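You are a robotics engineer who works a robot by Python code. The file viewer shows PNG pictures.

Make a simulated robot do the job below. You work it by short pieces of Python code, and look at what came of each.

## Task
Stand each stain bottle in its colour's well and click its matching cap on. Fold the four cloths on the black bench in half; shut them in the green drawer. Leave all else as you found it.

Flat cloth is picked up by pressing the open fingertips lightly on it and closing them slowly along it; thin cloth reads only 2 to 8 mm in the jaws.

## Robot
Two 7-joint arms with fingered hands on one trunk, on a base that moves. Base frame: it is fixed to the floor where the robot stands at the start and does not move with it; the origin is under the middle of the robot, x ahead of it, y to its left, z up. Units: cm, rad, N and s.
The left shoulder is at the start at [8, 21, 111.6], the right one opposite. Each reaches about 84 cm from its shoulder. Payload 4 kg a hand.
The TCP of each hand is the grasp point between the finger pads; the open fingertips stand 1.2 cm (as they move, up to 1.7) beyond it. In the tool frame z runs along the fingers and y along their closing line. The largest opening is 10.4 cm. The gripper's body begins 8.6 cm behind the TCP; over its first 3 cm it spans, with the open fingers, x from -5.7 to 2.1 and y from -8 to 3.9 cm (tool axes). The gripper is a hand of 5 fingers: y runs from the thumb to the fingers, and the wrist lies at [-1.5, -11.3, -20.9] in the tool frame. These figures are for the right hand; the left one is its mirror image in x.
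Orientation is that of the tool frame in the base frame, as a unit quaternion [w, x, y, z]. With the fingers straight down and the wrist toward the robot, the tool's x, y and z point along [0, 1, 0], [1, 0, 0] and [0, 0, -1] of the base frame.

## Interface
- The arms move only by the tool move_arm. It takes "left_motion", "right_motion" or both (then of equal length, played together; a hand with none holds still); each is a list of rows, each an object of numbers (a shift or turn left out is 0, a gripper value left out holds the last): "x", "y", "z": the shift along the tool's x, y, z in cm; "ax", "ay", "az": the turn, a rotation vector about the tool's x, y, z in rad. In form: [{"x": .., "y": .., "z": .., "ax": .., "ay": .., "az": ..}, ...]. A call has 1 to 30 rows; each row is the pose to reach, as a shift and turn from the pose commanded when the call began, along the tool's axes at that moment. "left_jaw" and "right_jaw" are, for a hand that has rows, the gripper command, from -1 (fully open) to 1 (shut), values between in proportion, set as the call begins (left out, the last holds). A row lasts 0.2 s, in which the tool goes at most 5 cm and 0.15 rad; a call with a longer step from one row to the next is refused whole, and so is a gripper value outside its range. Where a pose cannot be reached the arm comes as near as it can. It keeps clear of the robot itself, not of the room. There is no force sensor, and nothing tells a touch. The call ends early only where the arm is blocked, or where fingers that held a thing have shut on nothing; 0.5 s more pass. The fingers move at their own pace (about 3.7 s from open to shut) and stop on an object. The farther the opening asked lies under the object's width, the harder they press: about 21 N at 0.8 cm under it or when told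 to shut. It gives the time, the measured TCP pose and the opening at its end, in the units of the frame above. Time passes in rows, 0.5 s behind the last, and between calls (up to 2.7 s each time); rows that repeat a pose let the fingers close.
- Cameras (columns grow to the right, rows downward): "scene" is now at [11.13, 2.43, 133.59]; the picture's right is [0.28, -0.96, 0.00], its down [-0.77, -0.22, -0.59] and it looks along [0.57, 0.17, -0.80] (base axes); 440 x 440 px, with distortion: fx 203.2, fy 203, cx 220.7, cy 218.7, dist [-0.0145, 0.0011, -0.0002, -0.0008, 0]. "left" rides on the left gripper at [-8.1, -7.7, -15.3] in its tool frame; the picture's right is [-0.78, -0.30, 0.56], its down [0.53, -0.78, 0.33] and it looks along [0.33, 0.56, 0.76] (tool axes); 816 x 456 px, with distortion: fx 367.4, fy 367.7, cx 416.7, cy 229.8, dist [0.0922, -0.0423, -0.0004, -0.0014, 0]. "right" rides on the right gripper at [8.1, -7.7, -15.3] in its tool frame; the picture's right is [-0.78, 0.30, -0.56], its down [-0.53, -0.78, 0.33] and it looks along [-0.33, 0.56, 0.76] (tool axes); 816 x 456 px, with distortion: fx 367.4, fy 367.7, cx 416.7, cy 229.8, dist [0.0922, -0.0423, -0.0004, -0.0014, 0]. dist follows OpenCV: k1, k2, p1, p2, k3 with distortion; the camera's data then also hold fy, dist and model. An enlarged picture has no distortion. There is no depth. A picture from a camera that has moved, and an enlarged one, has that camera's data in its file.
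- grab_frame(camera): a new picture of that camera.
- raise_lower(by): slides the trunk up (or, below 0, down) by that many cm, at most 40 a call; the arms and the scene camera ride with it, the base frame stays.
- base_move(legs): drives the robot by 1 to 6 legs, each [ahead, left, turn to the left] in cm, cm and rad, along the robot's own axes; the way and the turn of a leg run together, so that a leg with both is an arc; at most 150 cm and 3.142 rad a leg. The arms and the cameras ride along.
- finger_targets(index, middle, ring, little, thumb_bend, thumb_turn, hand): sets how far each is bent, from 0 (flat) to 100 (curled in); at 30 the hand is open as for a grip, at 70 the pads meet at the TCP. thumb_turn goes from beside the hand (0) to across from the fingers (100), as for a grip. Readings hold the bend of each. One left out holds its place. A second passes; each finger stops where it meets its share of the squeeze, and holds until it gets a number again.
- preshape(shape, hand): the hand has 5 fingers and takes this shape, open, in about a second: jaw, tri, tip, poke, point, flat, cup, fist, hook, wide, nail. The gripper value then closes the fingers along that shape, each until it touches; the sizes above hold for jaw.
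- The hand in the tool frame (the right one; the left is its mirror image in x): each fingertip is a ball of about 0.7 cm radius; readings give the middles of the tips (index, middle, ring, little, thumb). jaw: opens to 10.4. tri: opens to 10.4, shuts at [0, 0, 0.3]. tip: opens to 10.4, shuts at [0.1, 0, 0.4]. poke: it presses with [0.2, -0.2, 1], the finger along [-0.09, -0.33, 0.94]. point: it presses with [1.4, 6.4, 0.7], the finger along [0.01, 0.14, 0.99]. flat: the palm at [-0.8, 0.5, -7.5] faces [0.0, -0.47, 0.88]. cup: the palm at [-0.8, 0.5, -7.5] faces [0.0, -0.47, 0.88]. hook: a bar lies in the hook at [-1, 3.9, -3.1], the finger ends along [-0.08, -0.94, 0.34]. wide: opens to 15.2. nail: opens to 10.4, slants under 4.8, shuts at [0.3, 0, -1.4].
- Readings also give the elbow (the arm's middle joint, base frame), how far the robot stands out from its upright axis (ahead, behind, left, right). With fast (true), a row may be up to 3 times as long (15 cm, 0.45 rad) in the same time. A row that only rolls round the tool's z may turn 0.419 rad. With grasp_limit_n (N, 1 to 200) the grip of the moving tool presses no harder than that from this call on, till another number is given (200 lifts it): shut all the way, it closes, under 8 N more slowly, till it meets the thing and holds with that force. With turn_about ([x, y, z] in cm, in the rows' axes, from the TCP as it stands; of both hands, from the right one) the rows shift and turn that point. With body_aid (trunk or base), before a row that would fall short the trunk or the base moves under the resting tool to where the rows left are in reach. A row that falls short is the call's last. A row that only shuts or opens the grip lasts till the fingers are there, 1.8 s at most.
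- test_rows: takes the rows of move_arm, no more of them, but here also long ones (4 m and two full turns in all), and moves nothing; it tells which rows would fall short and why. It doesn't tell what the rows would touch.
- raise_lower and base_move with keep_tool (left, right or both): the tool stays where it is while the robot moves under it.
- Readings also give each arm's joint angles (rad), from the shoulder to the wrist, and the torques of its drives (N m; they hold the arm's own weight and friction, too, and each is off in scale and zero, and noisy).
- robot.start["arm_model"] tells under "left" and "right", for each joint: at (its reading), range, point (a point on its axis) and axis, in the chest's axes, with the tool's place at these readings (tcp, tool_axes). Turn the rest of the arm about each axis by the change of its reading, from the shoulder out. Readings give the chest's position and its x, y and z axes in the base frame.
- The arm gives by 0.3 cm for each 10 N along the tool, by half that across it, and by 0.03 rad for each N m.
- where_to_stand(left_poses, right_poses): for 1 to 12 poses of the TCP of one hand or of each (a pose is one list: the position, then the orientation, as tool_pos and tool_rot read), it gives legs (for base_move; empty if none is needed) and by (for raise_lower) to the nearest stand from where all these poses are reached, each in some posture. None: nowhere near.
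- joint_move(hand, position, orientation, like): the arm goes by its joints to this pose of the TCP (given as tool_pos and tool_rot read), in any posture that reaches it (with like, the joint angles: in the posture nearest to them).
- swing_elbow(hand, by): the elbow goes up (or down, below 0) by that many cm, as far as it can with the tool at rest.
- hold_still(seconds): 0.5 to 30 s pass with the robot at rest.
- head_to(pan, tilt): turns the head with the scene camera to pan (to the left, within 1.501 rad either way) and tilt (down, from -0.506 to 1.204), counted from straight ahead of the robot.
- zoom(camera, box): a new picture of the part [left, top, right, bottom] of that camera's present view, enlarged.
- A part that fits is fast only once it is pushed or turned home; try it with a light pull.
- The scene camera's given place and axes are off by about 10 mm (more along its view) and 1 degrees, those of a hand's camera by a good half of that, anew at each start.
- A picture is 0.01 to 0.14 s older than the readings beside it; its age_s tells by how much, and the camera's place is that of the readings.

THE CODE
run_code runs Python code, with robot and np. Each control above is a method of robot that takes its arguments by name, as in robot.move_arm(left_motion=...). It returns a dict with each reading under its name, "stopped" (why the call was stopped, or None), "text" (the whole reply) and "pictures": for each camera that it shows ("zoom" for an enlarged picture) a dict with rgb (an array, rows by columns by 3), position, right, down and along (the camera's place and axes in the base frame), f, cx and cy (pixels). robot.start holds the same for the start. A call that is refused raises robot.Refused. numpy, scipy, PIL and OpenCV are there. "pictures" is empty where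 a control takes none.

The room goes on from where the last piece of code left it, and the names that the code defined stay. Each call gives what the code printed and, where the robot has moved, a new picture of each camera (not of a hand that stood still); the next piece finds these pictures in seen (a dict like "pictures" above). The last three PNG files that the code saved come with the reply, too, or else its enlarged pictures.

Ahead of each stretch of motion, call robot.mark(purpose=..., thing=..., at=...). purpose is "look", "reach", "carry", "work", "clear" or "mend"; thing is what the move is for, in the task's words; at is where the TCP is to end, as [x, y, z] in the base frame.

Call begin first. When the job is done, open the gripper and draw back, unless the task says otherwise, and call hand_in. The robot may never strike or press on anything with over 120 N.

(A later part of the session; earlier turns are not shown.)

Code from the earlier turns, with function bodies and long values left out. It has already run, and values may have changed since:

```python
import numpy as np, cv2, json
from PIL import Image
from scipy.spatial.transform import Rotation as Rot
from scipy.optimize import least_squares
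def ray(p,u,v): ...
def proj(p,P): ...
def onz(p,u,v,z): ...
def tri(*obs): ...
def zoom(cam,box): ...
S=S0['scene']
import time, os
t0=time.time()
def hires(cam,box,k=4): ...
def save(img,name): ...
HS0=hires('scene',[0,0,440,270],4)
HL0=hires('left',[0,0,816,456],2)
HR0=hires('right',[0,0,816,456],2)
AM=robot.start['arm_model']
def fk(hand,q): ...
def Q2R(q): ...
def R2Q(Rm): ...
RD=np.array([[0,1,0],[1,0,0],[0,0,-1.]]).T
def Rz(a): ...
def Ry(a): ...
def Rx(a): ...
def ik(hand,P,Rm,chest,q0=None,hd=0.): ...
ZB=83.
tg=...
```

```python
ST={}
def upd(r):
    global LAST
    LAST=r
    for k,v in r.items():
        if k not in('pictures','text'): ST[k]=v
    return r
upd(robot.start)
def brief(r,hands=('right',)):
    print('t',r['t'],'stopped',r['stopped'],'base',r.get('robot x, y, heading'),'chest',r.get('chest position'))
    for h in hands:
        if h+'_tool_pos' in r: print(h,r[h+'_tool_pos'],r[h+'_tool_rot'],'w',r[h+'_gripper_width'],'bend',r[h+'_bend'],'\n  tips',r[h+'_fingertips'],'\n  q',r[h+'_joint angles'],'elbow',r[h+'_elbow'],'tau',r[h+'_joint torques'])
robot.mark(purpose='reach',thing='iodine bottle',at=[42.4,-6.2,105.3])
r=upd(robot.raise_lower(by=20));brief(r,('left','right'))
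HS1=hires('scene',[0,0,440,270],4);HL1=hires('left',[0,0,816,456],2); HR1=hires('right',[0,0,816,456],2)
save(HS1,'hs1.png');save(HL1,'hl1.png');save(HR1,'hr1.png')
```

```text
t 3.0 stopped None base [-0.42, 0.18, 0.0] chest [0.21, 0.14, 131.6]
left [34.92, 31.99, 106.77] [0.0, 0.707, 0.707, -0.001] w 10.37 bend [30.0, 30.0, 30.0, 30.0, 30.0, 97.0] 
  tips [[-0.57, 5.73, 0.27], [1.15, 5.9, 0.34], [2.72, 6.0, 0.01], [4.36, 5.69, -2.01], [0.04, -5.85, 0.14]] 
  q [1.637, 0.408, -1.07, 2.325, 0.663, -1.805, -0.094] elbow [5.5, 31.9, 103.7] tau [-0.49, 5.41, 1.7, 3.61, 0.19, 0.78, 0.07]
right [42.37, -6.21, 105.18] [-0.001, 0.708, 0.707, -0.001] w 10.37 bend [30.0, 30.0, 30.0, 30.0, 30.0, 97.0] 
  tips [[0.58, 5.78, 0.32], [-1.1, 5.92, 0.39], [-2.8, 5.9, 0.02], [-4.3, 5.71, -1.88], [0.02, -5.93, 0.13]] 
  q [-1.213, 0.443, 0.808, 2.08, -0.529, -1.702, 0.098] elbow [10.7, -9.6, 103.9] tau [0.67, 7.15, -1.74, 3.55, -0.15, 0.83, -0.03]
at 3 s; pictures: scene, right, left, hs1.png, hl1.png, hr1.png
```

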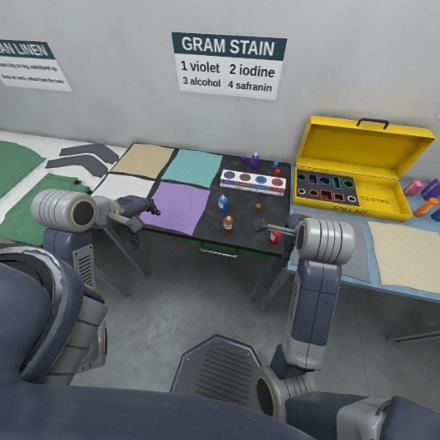

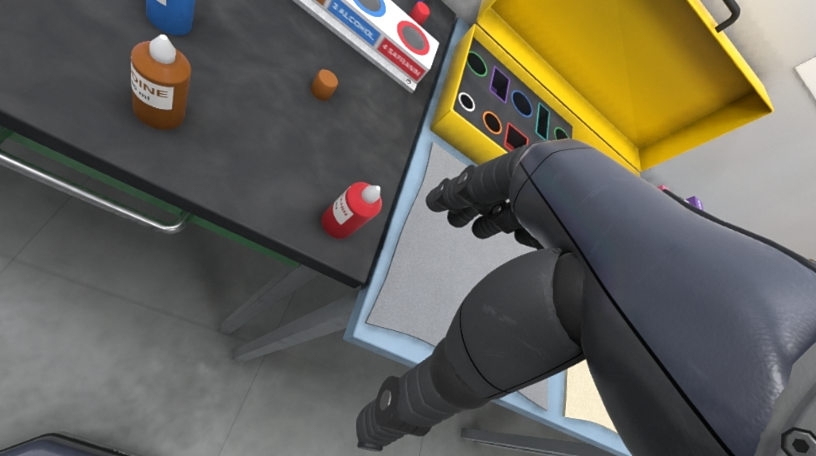

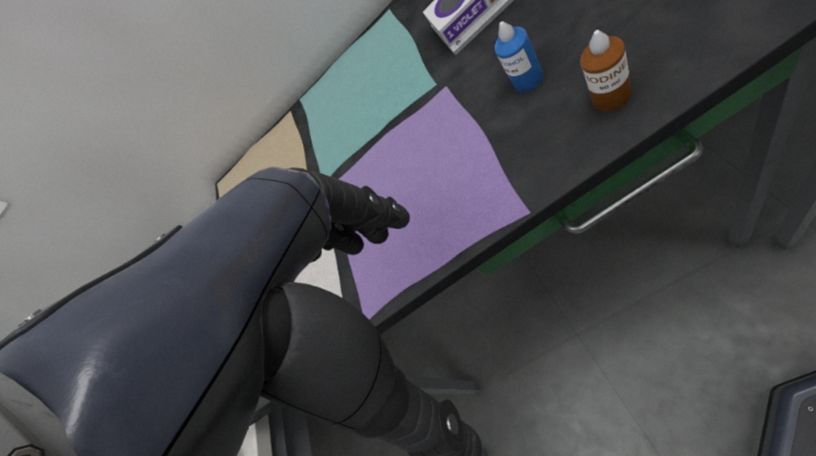

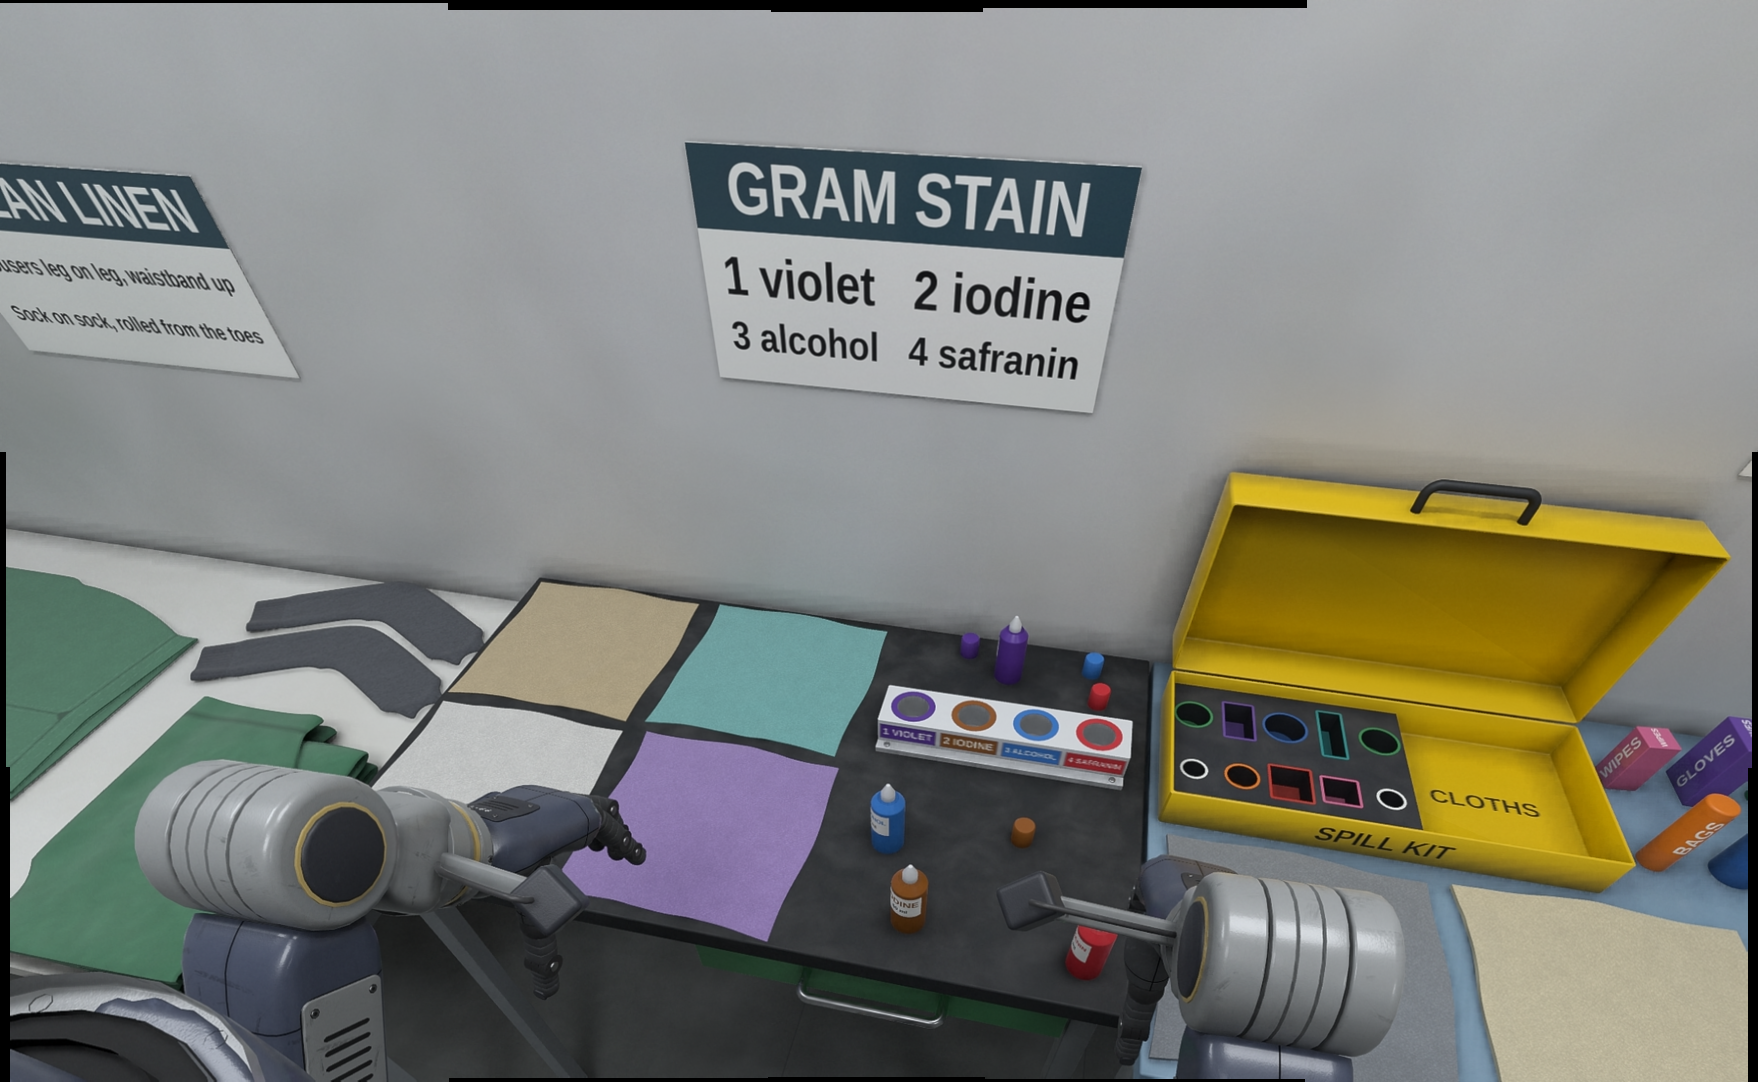

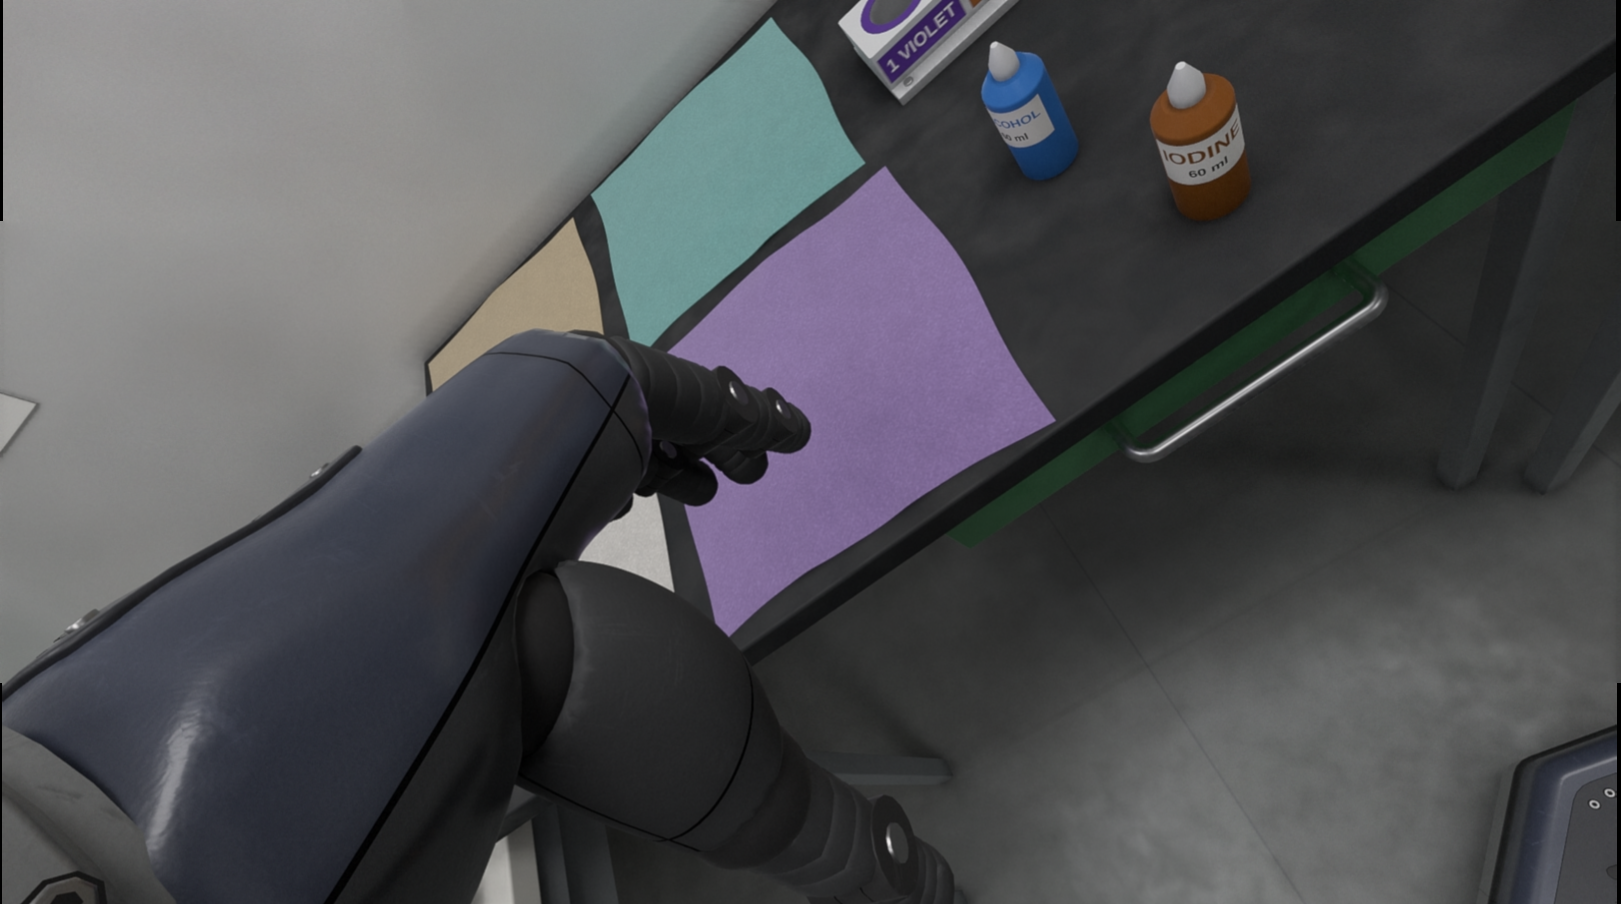

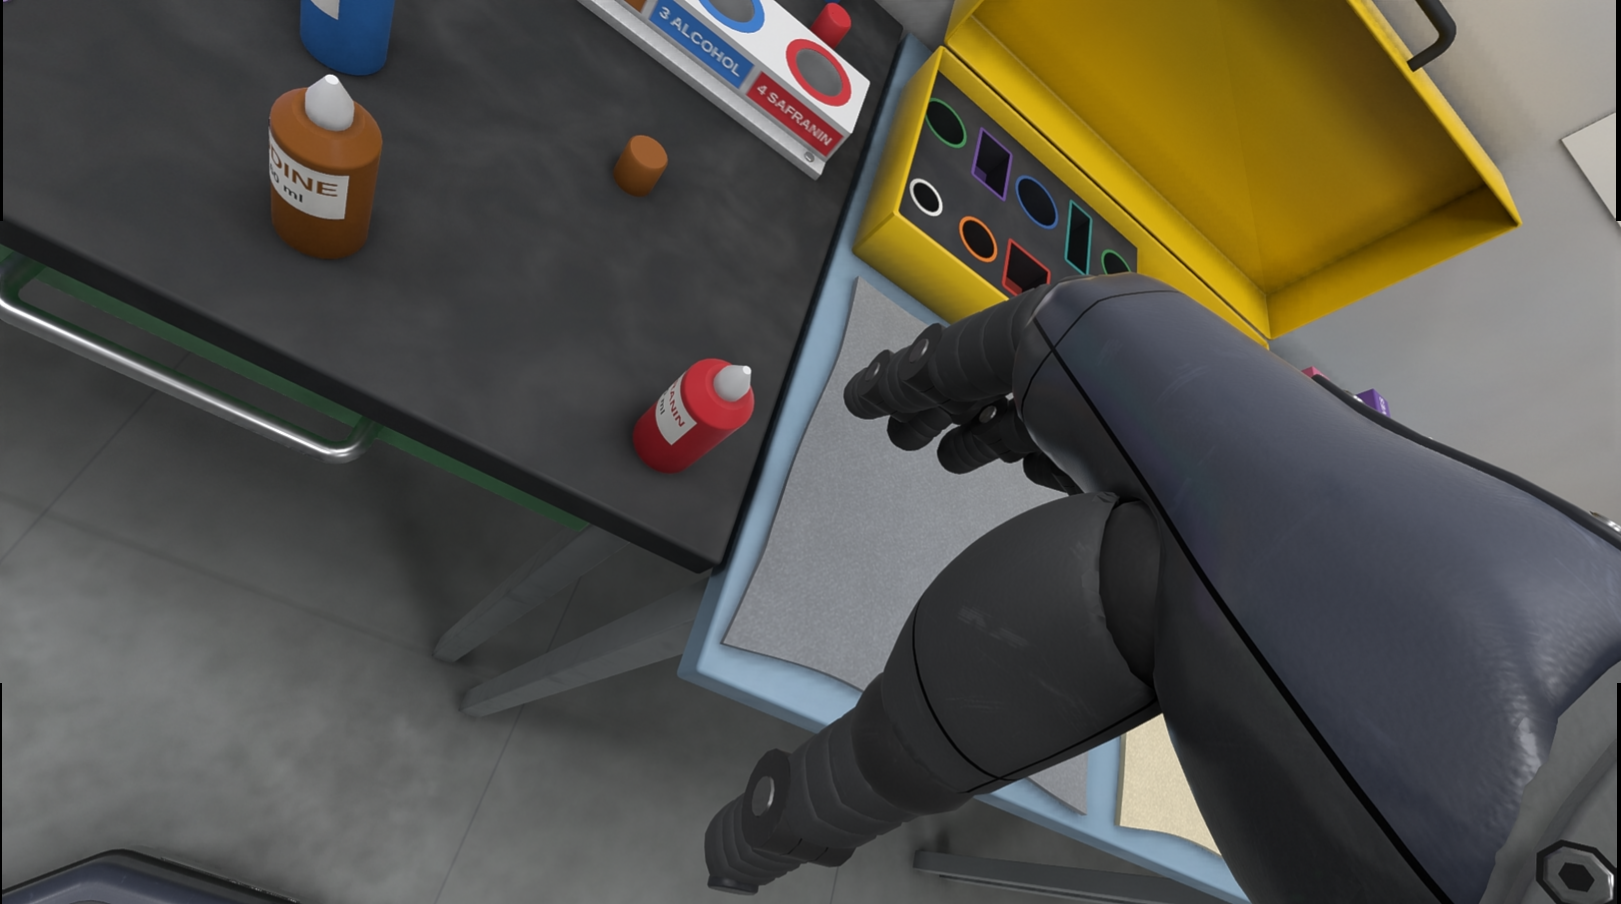

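```python
OBS=[]   # (pic, name,u,v,sigma)
def add(p,d,sig=1.2,corner=()):
    g=cv2.cvtColor(p['rgb'],cv2.COLOR_RGB2GRAY)
    for n,(u,v) in d.items():
        OBS.append((p,n,float(u),float(v),sig))
add(HS0,dict(tv=(1044,451),tb=(890,619),ti=(918,704),tr=(1168,755),p1=(467,756),p2=(738,810),p3=(829,627),p4=(601,590),wh3=(571,589),t1=(601,578),t2=(825,614),t3=(887,490),t4=(692,464),
  n2=(576,578),n3=(669,463),n4=(487,443),n1=(366,548),wh4=(360,558),s1=(888,600),s2=(1161,637),ci=(1056,681),w1=(919,553),w2=(993,563),w3=(1068,572),w4=(1145,581),cr=(1142,541),cb=(1133,510),cv=(986,491),
  signBL=(685,141),signBR=(1142,166),sign2=(189,175),g1=(1232,695),k1=(1262,618),k2=(1322,625),k3=(1257,563),k4=(1369,576),rackTL=(879,567),rackTR=(1184,602),rackBR=(1184,568),rackBL=(889,534),y1=(1589,749),g2=(1648,1026)))
add(HS1,dict(tv=(1017,617),tb=(888,786),ti=(911,867),p2=(768,940),p3=(838,768),p4=(646,731),wh3=(622,731),t1=(646,720),t2=(835,756),t3=(887,631),t4=(719,605),n2=(626,720),n3=(699,604),n4=(542,582),n1=(447,692),wh4=(442,701),
  s1=(887,744),s2=(1112,780),ci=(1023,825),w1=(913,706),w2=(974,715),w3=(1036,724),w4=(1099,734),cr=(1100,689),cb=(1094,658),cv=(970,638),signBL=(720,377),signBR=(1093,412),sign2=(299,378),g1=(1168,835),k1=(1194,768),k2=(1242,776),k3=(1193,714),k4=(1285,727),y1=(1453,885)))
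add(HL0,dict(p2=(867,199),p4=(411,235),t1=(405,230),t4=(402,51),n3=(381,81),n2=(382,260),wh3=(385,273),n4=(226,273),n1=(186,481),wh4=(183,494)))
add(HL1,dict(p2=(1055,420),p3=(885,166),t2=(864,162),t3=(771,18),t4=(592,195),n3=(573,218),n4=(429,364),tb=(995,44),ti=(1181,65),s1=(908,81),sign2=(38,404),p1=(719,644)))
add(HR0,dict(tr=(1148,17),y1=(1403,381)))
add(HR1,dict(tr=(746,370),ti=(331,79),ci=(647,154),s2=(809,157),w4=(818,72),g1=(858,278),k1=(926,196),k2=(978,239),k3=(946,123),k4=(1037,201),g2=(1086,813)))
OBS=[o for o in OBS if not (o[0] is HL1 and o[1]=='p1')]
CAL={c:np.zeros(6) for c in('scene','left','right')}
def corr(p,cal=None):
    c=(cal or CAL)[p['cam']]
    B=np.array([p['right'],p['down'],p['along']]).T
    q=dict(p);B2=B@Rot.from_rotvec(c[3:]).as_matrix()
    q['position']=np.array(p['position'])+B@c[:3];q['right'],q['down'],q['along']=B2.T
    return q
PT={}
def ba(planes=(),verbose=True,extra=None):
    from collections import Counter
    cnt=Counter(o[1] for o in OBS);names=[n for n in cnt if cnt[n]>1]
    for n in names:
        if n not in PT: PT[n]=tri(*[(corr(o[0]),o[2],o[3]) for o in OBS if o[1]==n])[0]
    cams=list(CAL);idx={n:i for i,n in enumerate(names)}
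    groups={}
    for o in OBS:
        if o[1] in idx: groups.setdefault(id(o[0]),[o[0],[]])[1].append(o)
    G=[(p,np.array([idx[o[1]] for o in os_]),np.array([o[2:4] for o in os_]),np.array([o[4] for o in os_]),os_) for p,os_ in groups.values()]
    nG=len(G)
    x0=np.r_[np.concatenate([CAL[c] for c in cams]),np.zeros(6*nG),np.concatenate([PT[n] for n in names])]
    def f(x,det=False):
        cal={c:x[6*i:6*i+6] for i,c in enumerate(cams)};e=x[18:18+6*nG].reshape(-1,6);P=x[18+6*nG:].reshape(-1,3);res=[];dd=[]
        for k,(p,ii,uv,sg,os_) in enumerate(G):
            rr=(np.atleast_2d(proj(corr(p,{p['cam']:cal[p['cam']]+e[k]}),P[ii]))-uv);res.append((rr/sg[:,None]).ravel());dd.append(rr)
        if det:return dd
        for c in cams:
            s=1. if c=='scene' else .55
            res.append(cal[c]/np.r_[.7*s,.7*s,1.2*s,[.012*s]*3])
        res.append((e/np.r_[[.04]*3,[.0007]*3]).ravel())
        for pl in planes:
            zz=np.array([P[idx[n]][2] for n in pl if n in idx]);res.append((zz-zz.mean())/.05)
        if extra: res.append(extra(cal,{n:P[i] for n,i in idx.items()}))
        return np.concatenate(res)
    s=least_squares(f,x0,loss='soft_l1',f_scale=2,x_scale='jac')
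    for i,c in enumerate(cams):CAL[c]=s.x[6*i:6*i+6]
    P=s.x[18+6*nG:].reshape(-1,3)
    for n in names:PT[n]=P[idx[n]]
    sd=np.sqrt(np.diag(np.linalg.inv(s.jac.T@s.jac)))
    for i,c in enumerate(cams):print(c,CAL[c][:3],np.degrees(CAL[c][3:]),'sd',sd[6*i:6*i+3],np.degrees(sd[6*i+3:6*i+6]))
    for g,rr in zip(G,f(s.x,True)):
        print(g[0]['cam'],g[0]['position'],'rms',round(float(np.sqrt((rr**2).mean())),2),[(o[1],tuple(np.round(r_,1))) for o,r_ in zip(g[4],rr) if np.linalg.norm(r_)>2.5*o[4]])
    if verbose:
        for n in names:print(n,PT[n],sd[18+6*nG+3*idx[n]:18+6*nG+3*idx[n]+3])
CLOTH=['p1','p2','p3','p4','wh3','wh4','t1','t2','t3','t4','n1','n2','n3','n4']
PL=[CLOTH,['w1','w2','w3','w4'],['tv','tb','ti','tr'],['ci','cr','cb','cv'],['s1','s2']]
ba(PL)
```

```text
scene [-0.54 -0.2  -0.36] [-0.29 -0.69 -0.64] sd [0.33 0.3  0.44] [0.14 0.21 0.25]
left [-0.11 -0.33 -0.01] [-0.06  0.24 -0.54] sd [0.29 0.3  0.41] [0.19 0.14 0.24]
right [-0.14  0.34  0.19] [-0.34  0.17  0.23] sd [0.3  0.3  0.41] [0.22 0.21 0.23]
scene [ 11.13   2.43 133.59] rms 0.43 []
scene [ 11.17   2.47 153.62] rms 0.36 []
left [ 27.35  23.78 102.16] rms 0.62 []
left [ 27.38  23.83 122.16] rms 0.36 []
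right [ 34.66   1.85 100.56] rms 0.14 []
right [ 34.7    1.87 120.48] rms 0.33 []
tv [95.13 11.31 94.4 ] [0.53 0.44 0.38]
tb [63.73 18.41 94.4 ] [0.39 0.33 0.38]
ti [54.49 13.45 94.41] [0.36 0.31 0.38]
tr [54.44 -4.71 94.4 ] [0.37 0.31 0.38]
p2 [47.82 26.43 85.22] [0.37 0.3  0.39]
p3 [72.86 27.35 85.23] [0.41 0.36 0.39]
p4 [71.92 52.33 85.24] [0.46 0.4  0.39]
wh3 [71.02 55.24 85.23] [0.46 0.4  0.39]
t1 [73.6  53.27 85.21] [0.47 0.4  0.39]
t2 [74.72 28.47 85.22] [0.42 0.37 0.39]
t3 [99.66 29.4  85.22] [0.51 0.46 0.39]
t4 [98.55 54.24 85.24] [0.54 0.48 0.39]
n2 [72.87 55.74 85.21] [0.47 0.41 0.39]
n3 [97.87 57.22 85.22] [0.54 0.48 0.39]
n4 [96.02 81.88 85.23] [0.6  0.55 0.39]
n1 [70.99 80.68 85.21] [0.54 0.49 0.39]
wh4 [69.38 80.22 85.24] [0.53 0.48 0.39]
s1 [77.8  22.74 85.96] [0.52 0.38 0.46]
s2 [79.8  -4.22 85.96] [0.55 0.39 0.47]
ci [68.72  4.29 87.31] [0.52 0.35 0.52]
w1 [81.92 20.72 89.03] [0.6  0.41 0.5 ]
w2 [82.45 13.26 89.03] [0.6 0.4 0.5]
w3 [83.07  5.88 89.03] [0.6 0.4 0.5]
w4 [83.61 -1.47 89.03] [0.62 0.4  0.5 ]
cr [93.71 -0.62 87.31] [0.69 0.44 0.52]
cb [99.63  0.98 87.31] [0.73 0.46 0.52]
cv [98.92 17.45 87.31] [0.72 0.47 0.52]
signBL [100.28  49.55 114.99] [0.82 0.59 0.45]
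signBR [103.86   7.71 114.98] [0.8  0.47 0.46]
sign2 [ 96.   107.65 109.9 ] [0.85 0.89 0.45]
g1 [ 73.53 -11.25  85.63] [0.76 0.41 0.69]
k1 [ 81.83 -12.65  88.48] [0.79 0.43 0.62]
k2 [ 81.91 -17.88  88.67] [0.74 0.45 0.59]
k3 [ 90.58 -11.91  88.75] [0.87 0.45 0.63]
k4 [ 91.79 -22.53  88.55] [0.8  0.5  0.59]
y1 [ 75.23 -40.68  85.79] [0.5  0.43 0.44]
g2 [ 47.54 -38.75  86.01] [0.48 0.49 0.51]
at 3 s; pictures: none, as the robot has not moved
```

```python
ZB=85.1
def C(p): return corr(p)
for p,pts in ((HS0,[(183,718),(700,808),(1130,889),(486,440),(1198,519),(1204,800)]),(HR1,[(0,219),(400,403),(718,562),(905,35)]),(HL1,[(1610,47),(1100,403),(745,643)])):
    for u,v in pts: print(p['cam'],(u,v),onz(C(p),u,v,ZB))
def crop(p,P,half,scale=4):
    u,v=proj(C(p),P) if len(P)==3 else P
    x0,y0=int(u-half),int(v-half)
    s=scale
    M=np.array([[s,0,-s*x0],[0,s,-s*y0]],float)
    img=cv2.warpAffine(p['rgb'],M,(2*half*s,2*half*s),flags=cv2.INTER_CUBIC)
    q=dict(p);q.update(rgb=img,f=p['f']*s,cx=(p['cx']-x0)*s,cy=(p['cy']-y0)*s);return q
def circ(c,r,ax=None,n=90):
    a=np.linspace(0,2*np.pi,n);X=np.stack([np.cos(a),np.sin(a),0*a],1)*r
    if ax is not None: X=X@ax.T
    return np.array(c)+X
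def draw(p,curves,col=(0,255,0),img=None,dots=False):
    img=p['rgb'].copy() if img is None else img
    for cv_ in curves:
        uv=np.atleast_2d(proj(C(p),cv_))
        if len(uv)==1 or dots:
            for w in uv: cv2.circle(img,(int(w[0]*16),int(w[1]*16)),24,col,-1,cv2.LINE_AA,4)
        else: cv2.polylines(img,[np.round(uv*16).astype(np.int32)],False,col,1,cv2.LINE_AA,4)
    return img
def lathe(xy,z0,prof,ax=None):
    ax=np.eye(3) if ax is None else ax
    return [circ(np.array([xy[0],xy[1],z0])+ax[:,2]*h,r,ax) for r,h in prof]
BOT=[(1.85,0),(1.85,6.3),(1.25,7.2),(0.8,7.2),(0.8,8.0),(0.2,9.3)]
a=crop(HR0,PT['tr']-[0,0,5],190,2);b=crop(HR1,PT['ti']-[0,0,4],127,3);c=crop(HR1,PT['ci']-[0,0,1],47,8);d=crop(HR1,PT['w4'],63,6)
ims=[draw(a,lathe(PT['tr'],ZB,BOT)),draw(b,lathe(PT['ti'],ZB,BOT)),draw(c,lathe(PT['ci'],ZB,[(1.2,0),(1.2,2.4)])),draw(d,[circ(PT['w4'],2.05),circ(PT['w4'],2.75)])]
ims=[cv2.resize(i,(760,760)) for i in ims]
save(np.vstack([np.hstack(ims[:2]),np.hstack(ims[2:])]),'a.png')
```

```text
scene (183, 718) [43.55 78.86 85.1 ]
scene (700, 808) [47.35 29.66 85.1 ]
scene (1130, 889) [49.44 -4.96 85.1 ]
scene (486, 440) [96.84 82.65 85.1 ]
scene (1198, 519) [104.1   -6.43  85.1 ]
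scene (1204, 800) [60.3  -9.76 85.1 ]
right (0, 219) [47.59 20.6  85.1 ]
right (400, 403) [49.06  6.36 85.1 ]
right (718, 562) [ 50.11 -10.2   85.1 ]
right (905, 35) [103.26  -6.73  85.1 ]
left (1610, 47) [49.21 -1.16 85.1 ]
left (1100, 403) [47.32 24.06 85.1 ]
left (745, 643) [45.86 49.52 85.1 ]
at 3 s; pictures: a.png
```

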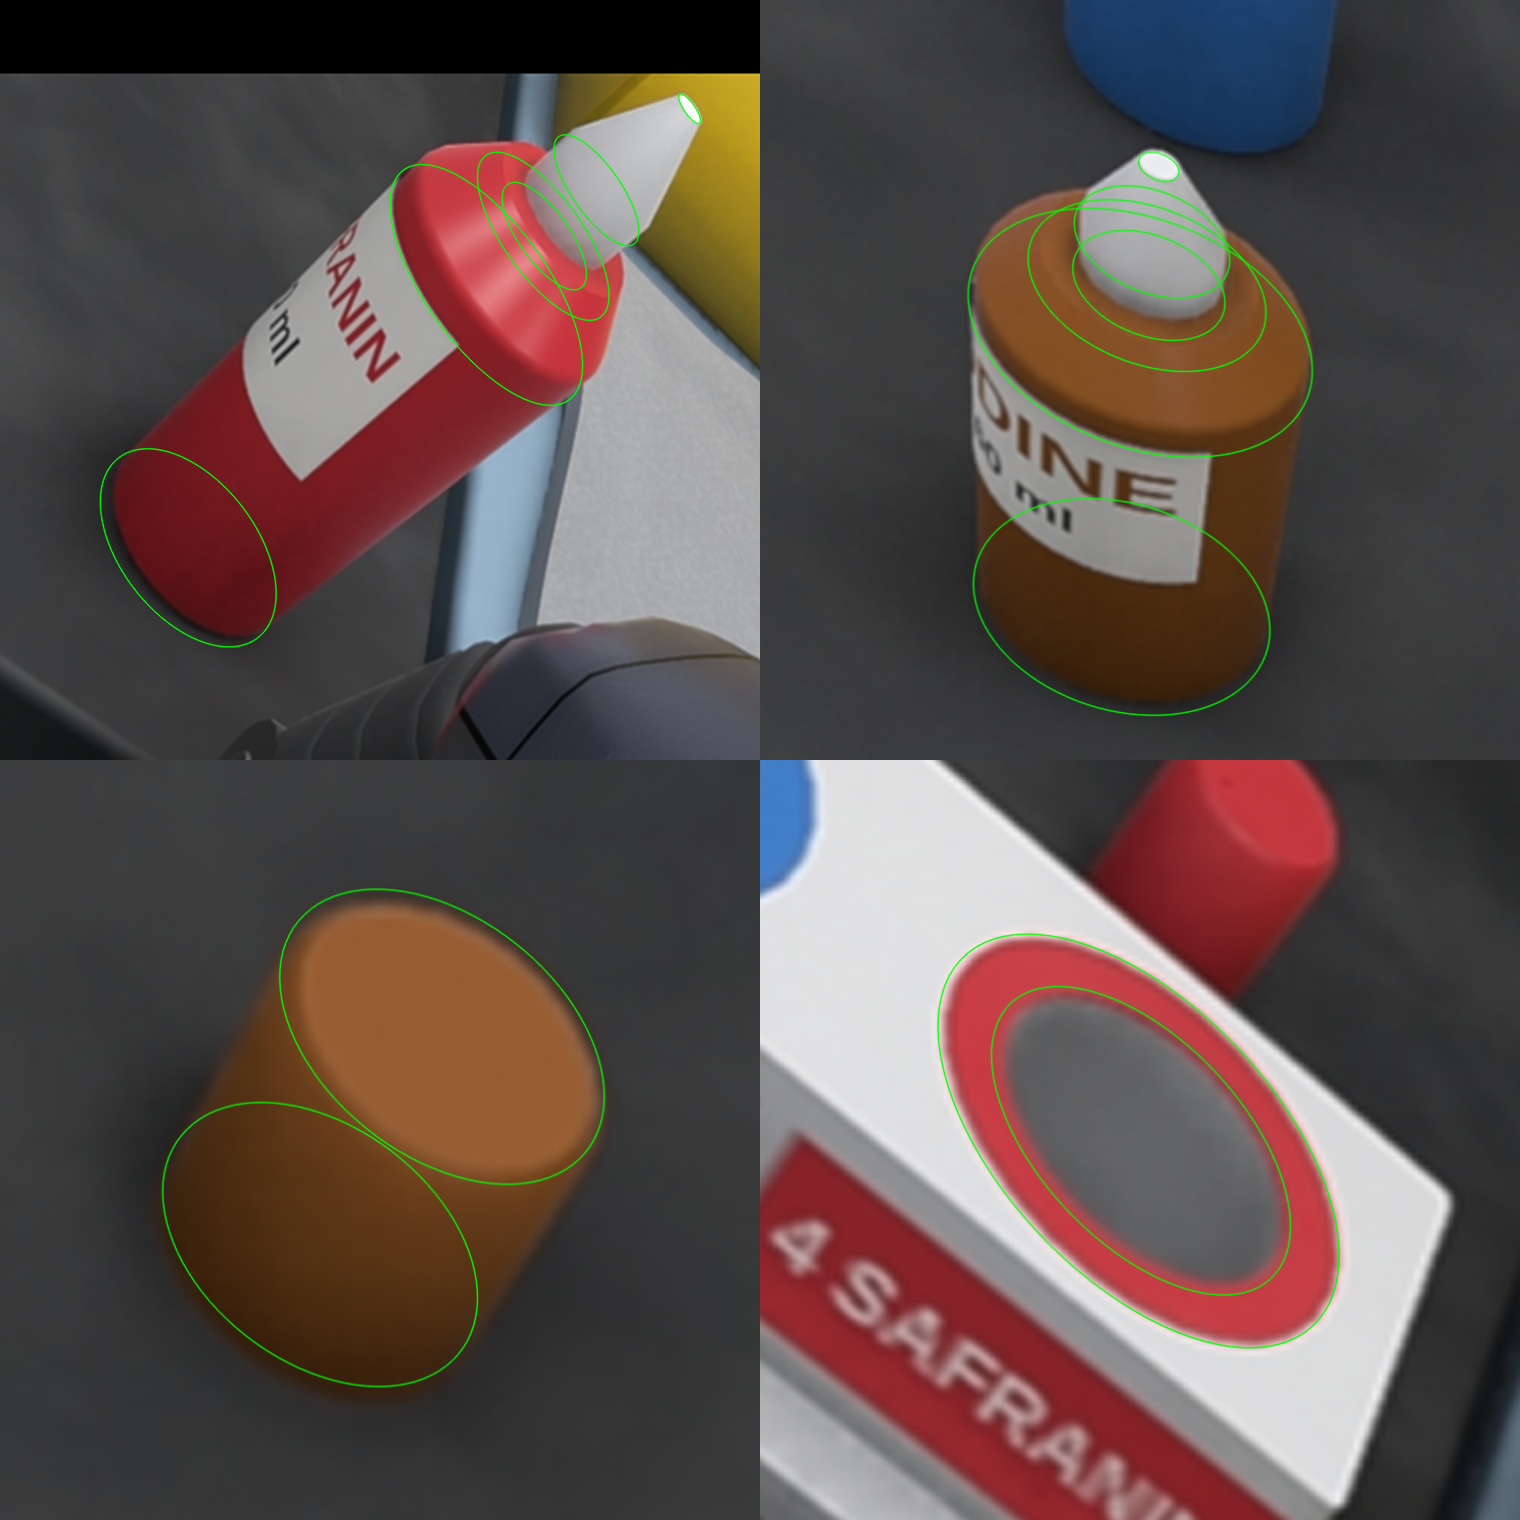

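```python
TH=0.068
robot.mark(purpose='reach',thing='alcohol (blue) stain bottle',at=[61,17,105.2])
r=upd(robot.base_move(legs=[[19.5,19.5,TH]]));brief(r,('left','right'))
r=upd(robot.head_to(pan=-0.25,tilt=0.95))
HS2=hires('scene',[60,110,400,330],4);HL2=hires('left',[0,0,816,456],2); HR2=hires('right',[0,0,816,456],2)
save(HS2,'hs2.png');save(HL2,'hl2.png');save(HR2,'hr2.png')
```

```text
t 5.5 stopped None base [18.56, 19.79, 0.06] chest [18.52, 20.14, 131.6]
left [51.27, 53.94, 106.8] [0.0, 0.686, 0.727, -0.001] w 10.37 bend [30.0, 30.0, 30.0, 30.0, 30.0, 97.0] 
  tips [[-0.57, 5.73, 0.27], [1.15, 5.9, 0.34], [2.72, 6.0, 0.01], [4.36, 5.69, -2.01], [0.04, -5.85, 0.14]] 
  q [1.635, 0.41, -1.07, 2.327, 0.663, -1.806, -0.093] elbow [21.9, 52.2, 103.7] tau [0.38, 4.44, 1.33, 3.59, 0.07, 0.79, 0.02]
right [60.96, 16.29, 105.26] [0.0, 0.686, 0.727, 0.0] w 10.37 bend [30.0, 30.0, 30.0, 30.0, 30.0, 97.0] 
  tips [[0.58, 5.78, 0.32], [-1.1, 5.92, 0.39], [-2.8, 5.9, 0.02], [-4.3, 5.71, -1.88], [0.02, -5.93, 0.13]] 
  q [-1.211, 0.445, 0.806, 2.082, -0.529, -1.705, 0.096] elbow [29.6, 11.0, 103.9] tau [-0.04, 6.08, -1.26, 3.54, 0.03, 0.85, 0.04]
at 7 s; pictures: scene, right, left, hs2.png, hl2.png, hr2.png
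```

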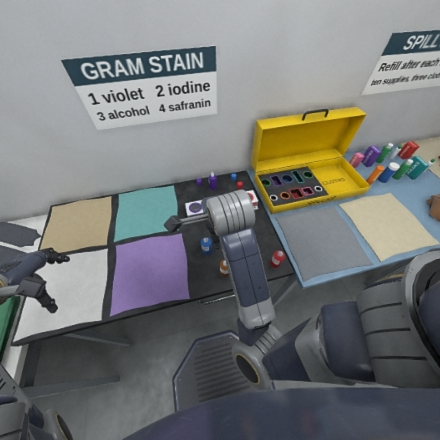

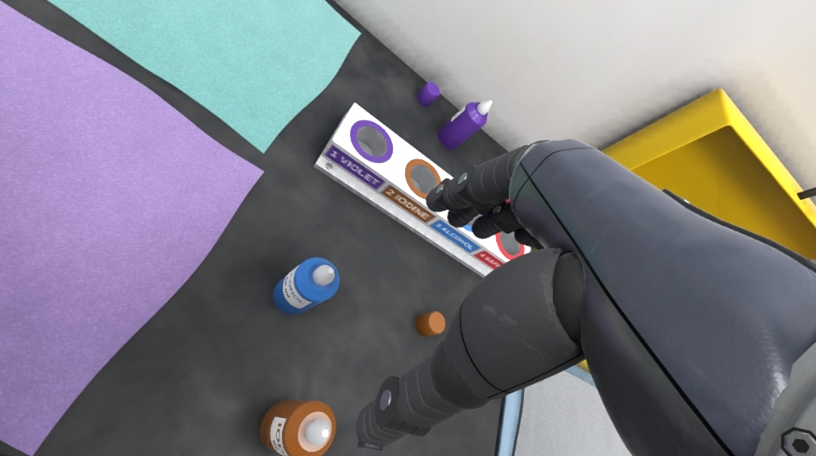

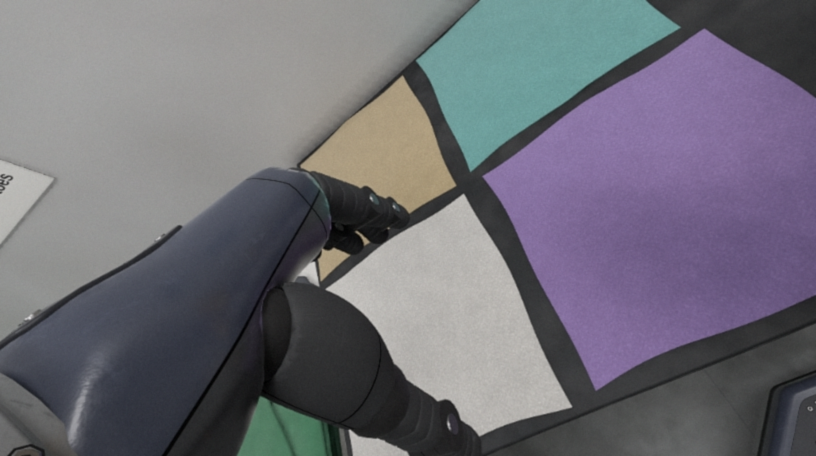

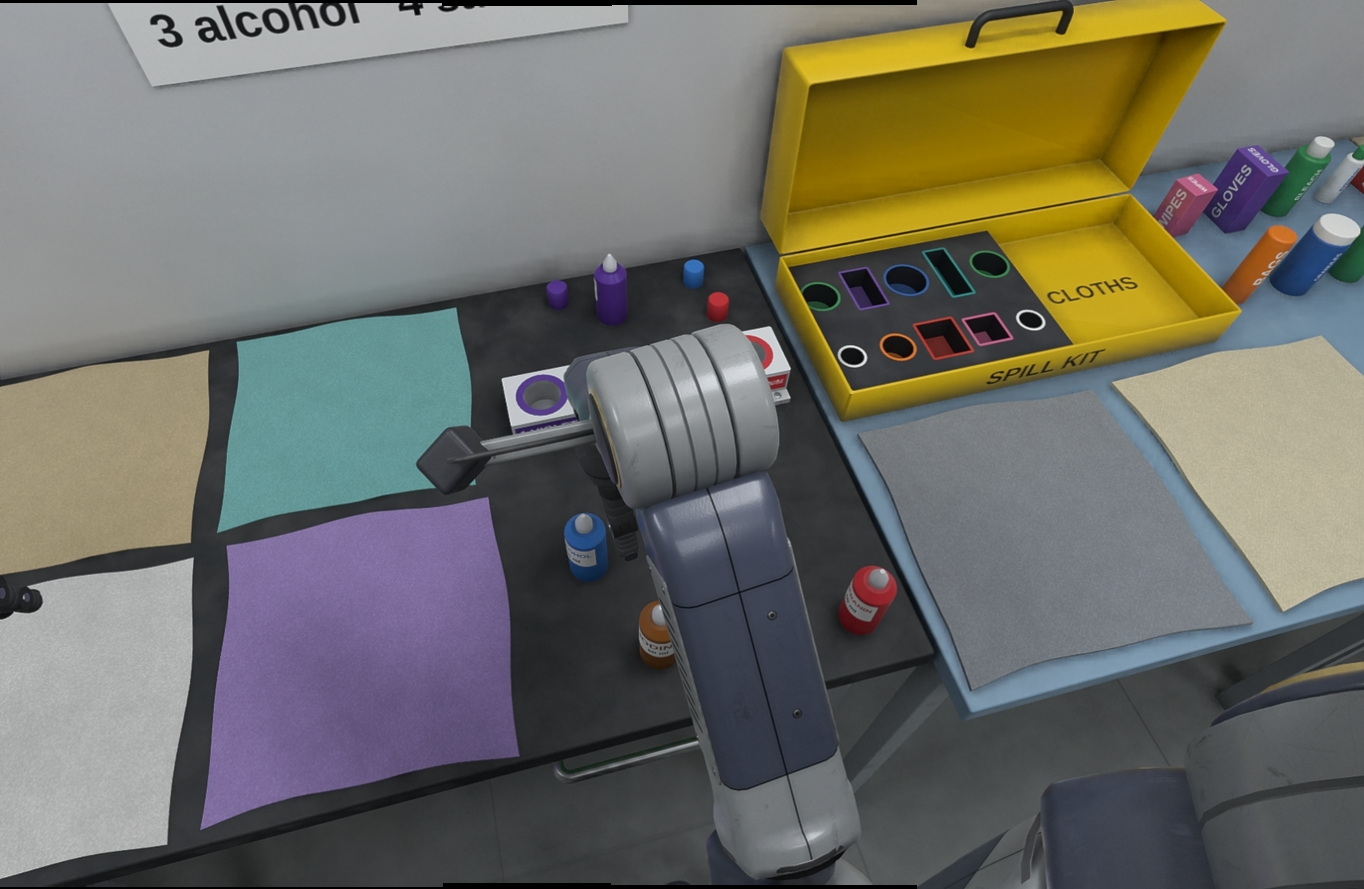

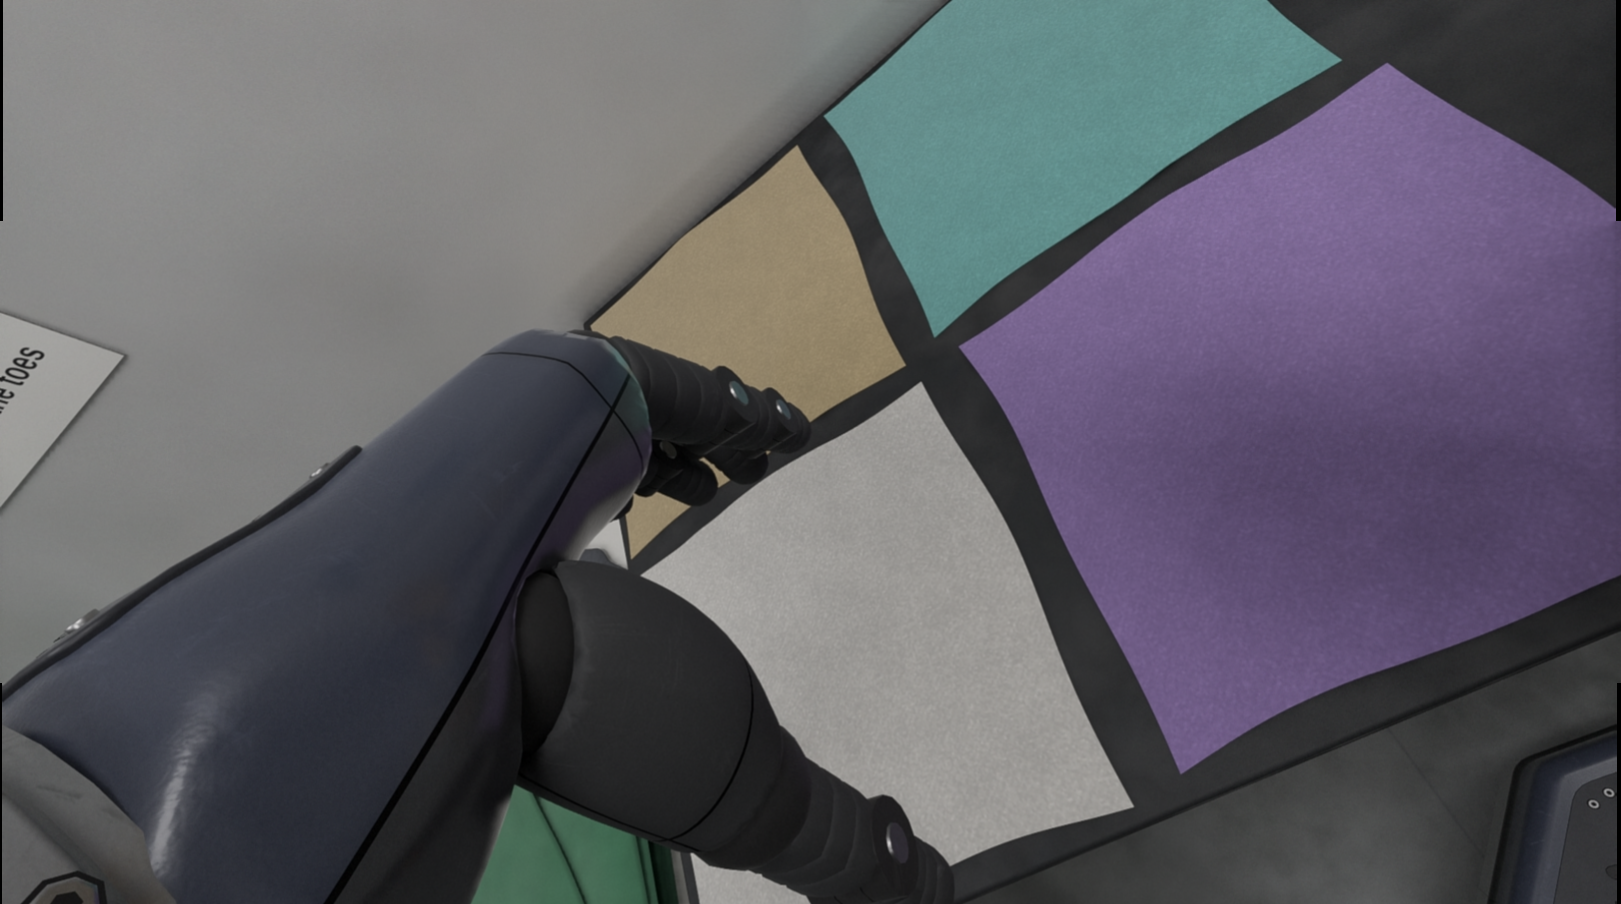

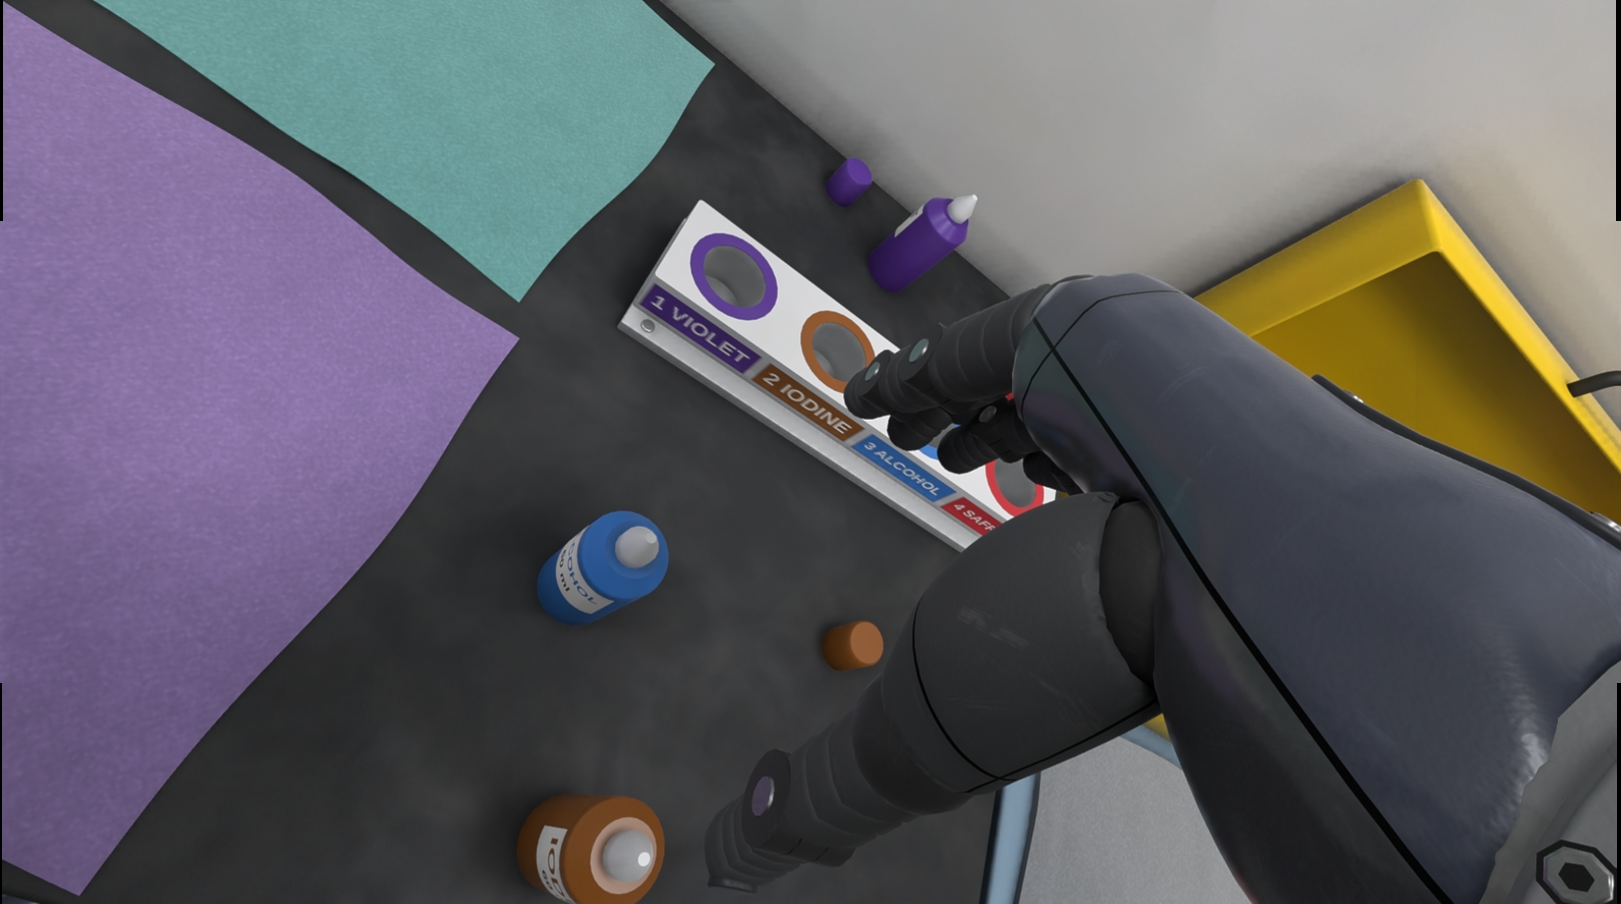

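```python
add(HS2,dict(tv=(610,256),tb=(584,516),tr=(882,573),p1=(201,829),p2=(519,756),p3=(489,498),p4=(228,546),wh2=(167,845),wh3=(193,558),t1=(218,532),t3=(457,308),t4=(238,341),n2=(191,542),n3=(209,351),w1=(541,396),cr=(718,299),cb=(694,267),cv=(556,288),signBL=(154,86),signBR=(628,22),g1=(859,436),g2=(1251,623),k1=(852,356),k2=(898,347),k3=(820,296),k4=(906,280),y1=(1112,383)))
add(HS0,dict(wh2=(437,755)))
add(HL2,dict(t4=(824,117),n3=(798,145),t2=(1342,60),p3=(1387,63),t1=(934,337),p4=(959,346),n2=(906,365),wh3=(922,382),n4=(591,326),n1=(632,559),p1=(1181,773),wh2=(1134,806),sign2=(126,355)))
add(HR2,dict(t3=(715,65),t2=(519,302),p3=(520,338),p2=(80,895),tv=(973,198),tb=(653,544),ti=(644,859),ci=(867,644),cv=(857,171),s1=(647,325),w1=(734,276)))
CLOTH+=['wh2']
ba(PL)
def tips(hand,st=None):
    st=st or ST
    return np.array(st[hand+'_tool_pos'])+np.array(st[hand+'_fingertips'])@Q2R(st[hand+'_tool_rot']).T
def drawballs(p,Ps,r=0.7,img=None):
    img=p['rgb'].copy() if img is None else img
    q=C(p);cs=[]
    for P in Ps:
        d=P-q['position'];d/=np.linalg.norm(d);a=np.cross(d,[0,0,1]);a/=np.linalg.norm(a);b=np.cross(d,a)
        cs.append(circ(P,r,np.array([a,b,d]).T))
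    return draw(p,cs,img=img)
ST2=dict(ST)
save(np.hstack([drawballs(HR2,tips('right'))[300:904,650:1150],drawballs(HL2,tips('left'))[300:904,550:1050]]),'a.png')
```

```text
scene [-0.68 -0.1  -0.35] [-0.15 -0.52 -0.49] sd [0.2  0.24 0.32] [0.08 0.11 0.09]
left [-0.18 -0.34  0.01] [ 0.15  0.29 -0.4 ] sd [0.23 0.19 0.31] [0.11 0.08 0.09]
right [-0.16  0.36  0.19] [-0.36  0.29  0.45] sd [0.24 0.19 0.31] [0.12 0.14 0.1 ]
scene [ 11.13   2.43 133.59] rms 0.52 []
scene [ 11.17   2.47 153.62] rms 0.45 []
left [ 27.35  23.78 102.16] rms 0.7 []
left [ 27.38  23.83 122.16] rms 0.55 []
right [ 34.66   1.85 100.56] rms 0.11 []
right [ 34.7    1.87 120.48] rms 0.36 []
scene [ 29.49  18.74 153.49] rms 0.49 []
left [ 44.21  45.33 122.19] rms 0.5 []
right [ 52.8   23.89 120.56] rms 0.59 []
tv [95.44 11.16 94.39] [0.24 0.2  0.36]
tb [63.82 18.26 94.43] [0.19 0.17 0.36]
ti [54.6  13.39 94.4 ] [0.18 0.17 0.35]
tr [54.45 -4.78 94.41] [0.18 0.17 0.35]
p1 [46.84 51.25 85.31] [0.2  0.18 0.36]
p2 [47.89 26.39 85.3 ] [0.18 0.17 0.35]
p3 [73.07 27.19 85.3 ] [0.19 0.18 0.36]
p4 [72.1  52.12 85.33] [0.22 0.2  0.36]
wh3 [71.29 55.11 85.3 ] [0.22 0.2  0.36]
t1 [73.85 53.21 85.27] [0.22 0.2  0.36]
t2 [74.8  28.32 85.31] [0.2  0.18 0.36]
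t3 [99.91 29.11 85.3 ] [0.25 0.21 0.36]
t4 [98.96 54.06 85.31] [0.26 0.22 0.36]
n2 [73.12 55.61 85.29] [0.22 0.2  0.36]
n3 [98.18 57.01 85.31] [0.26 0.22 0.36]
n4 [96.49 81.79 85.31] [0.3  0.27 0.36]
n1 [71.34 80.5  85.29] [0.25 0.25 0.36]
wh4 [69.7  80.07 85.32] [0.28 0.28 0.36]
s1 [77.96 22.62 86.  ] [0.26 0.19 0.4 ]
s2 [79.88 -4.4  86.  ] [0.32 0.19 0.4 ]
ci [68.47  4.12 87.67] [0.19 0.18 0.37]
w1 [81.85 20.54 89.2 ] [0.27 0.19 0.4 ]
w2 [82.43 13.06 89.2 ] [0.36 0.21 0.41]
w3 [83.03  5.69 89.2 ] [0.36 0.2  0.41]
w4 [83.53 -1.65 89.2 ] [0.36 0.19 0.41]
cr [93.46 -0.85 87.66] [0.27 0.21 0.37]
cb [99.28  0.71 87.67] [0.28 0.21 0.38]
cv [98.69 17.2  87.66] [0.27 0.21 0.37]
signBL [100.37  49.22 115.17] [0.44 0.26 0.39]
signBR [103.63   7.43 115.19] [0.41 0.21 0.39]
sign2 [ 96.4  107.35 110.05] [0.62 0.71 0.4 ]
g1 [ 73.35 -11.34  85.84] [0.34 0.2  0.46]
k1 [ 81.77 -12.82  88.59] [0.36 0.21 0.44]
k2 [ 82.05 -18.12  88.63] [0.37 0.22 0.44]
k3 [ 91.03 -12.22  88.58] [0.41 0.22 0.45]
k4 [ 91.75 -22.75  88.65] [0.42 0.25 0.45]
y1 [ 75.18 -40.89  85.8 ] [0.25 0.23 0.4 ]
g2 [ 47.46 -38.87  85.94] [0.22 0.26 0.43]
wh2 [46.2  53.69 85.32] [0.2  0.19 0.36]
at 7 s; pictures: a.png
```

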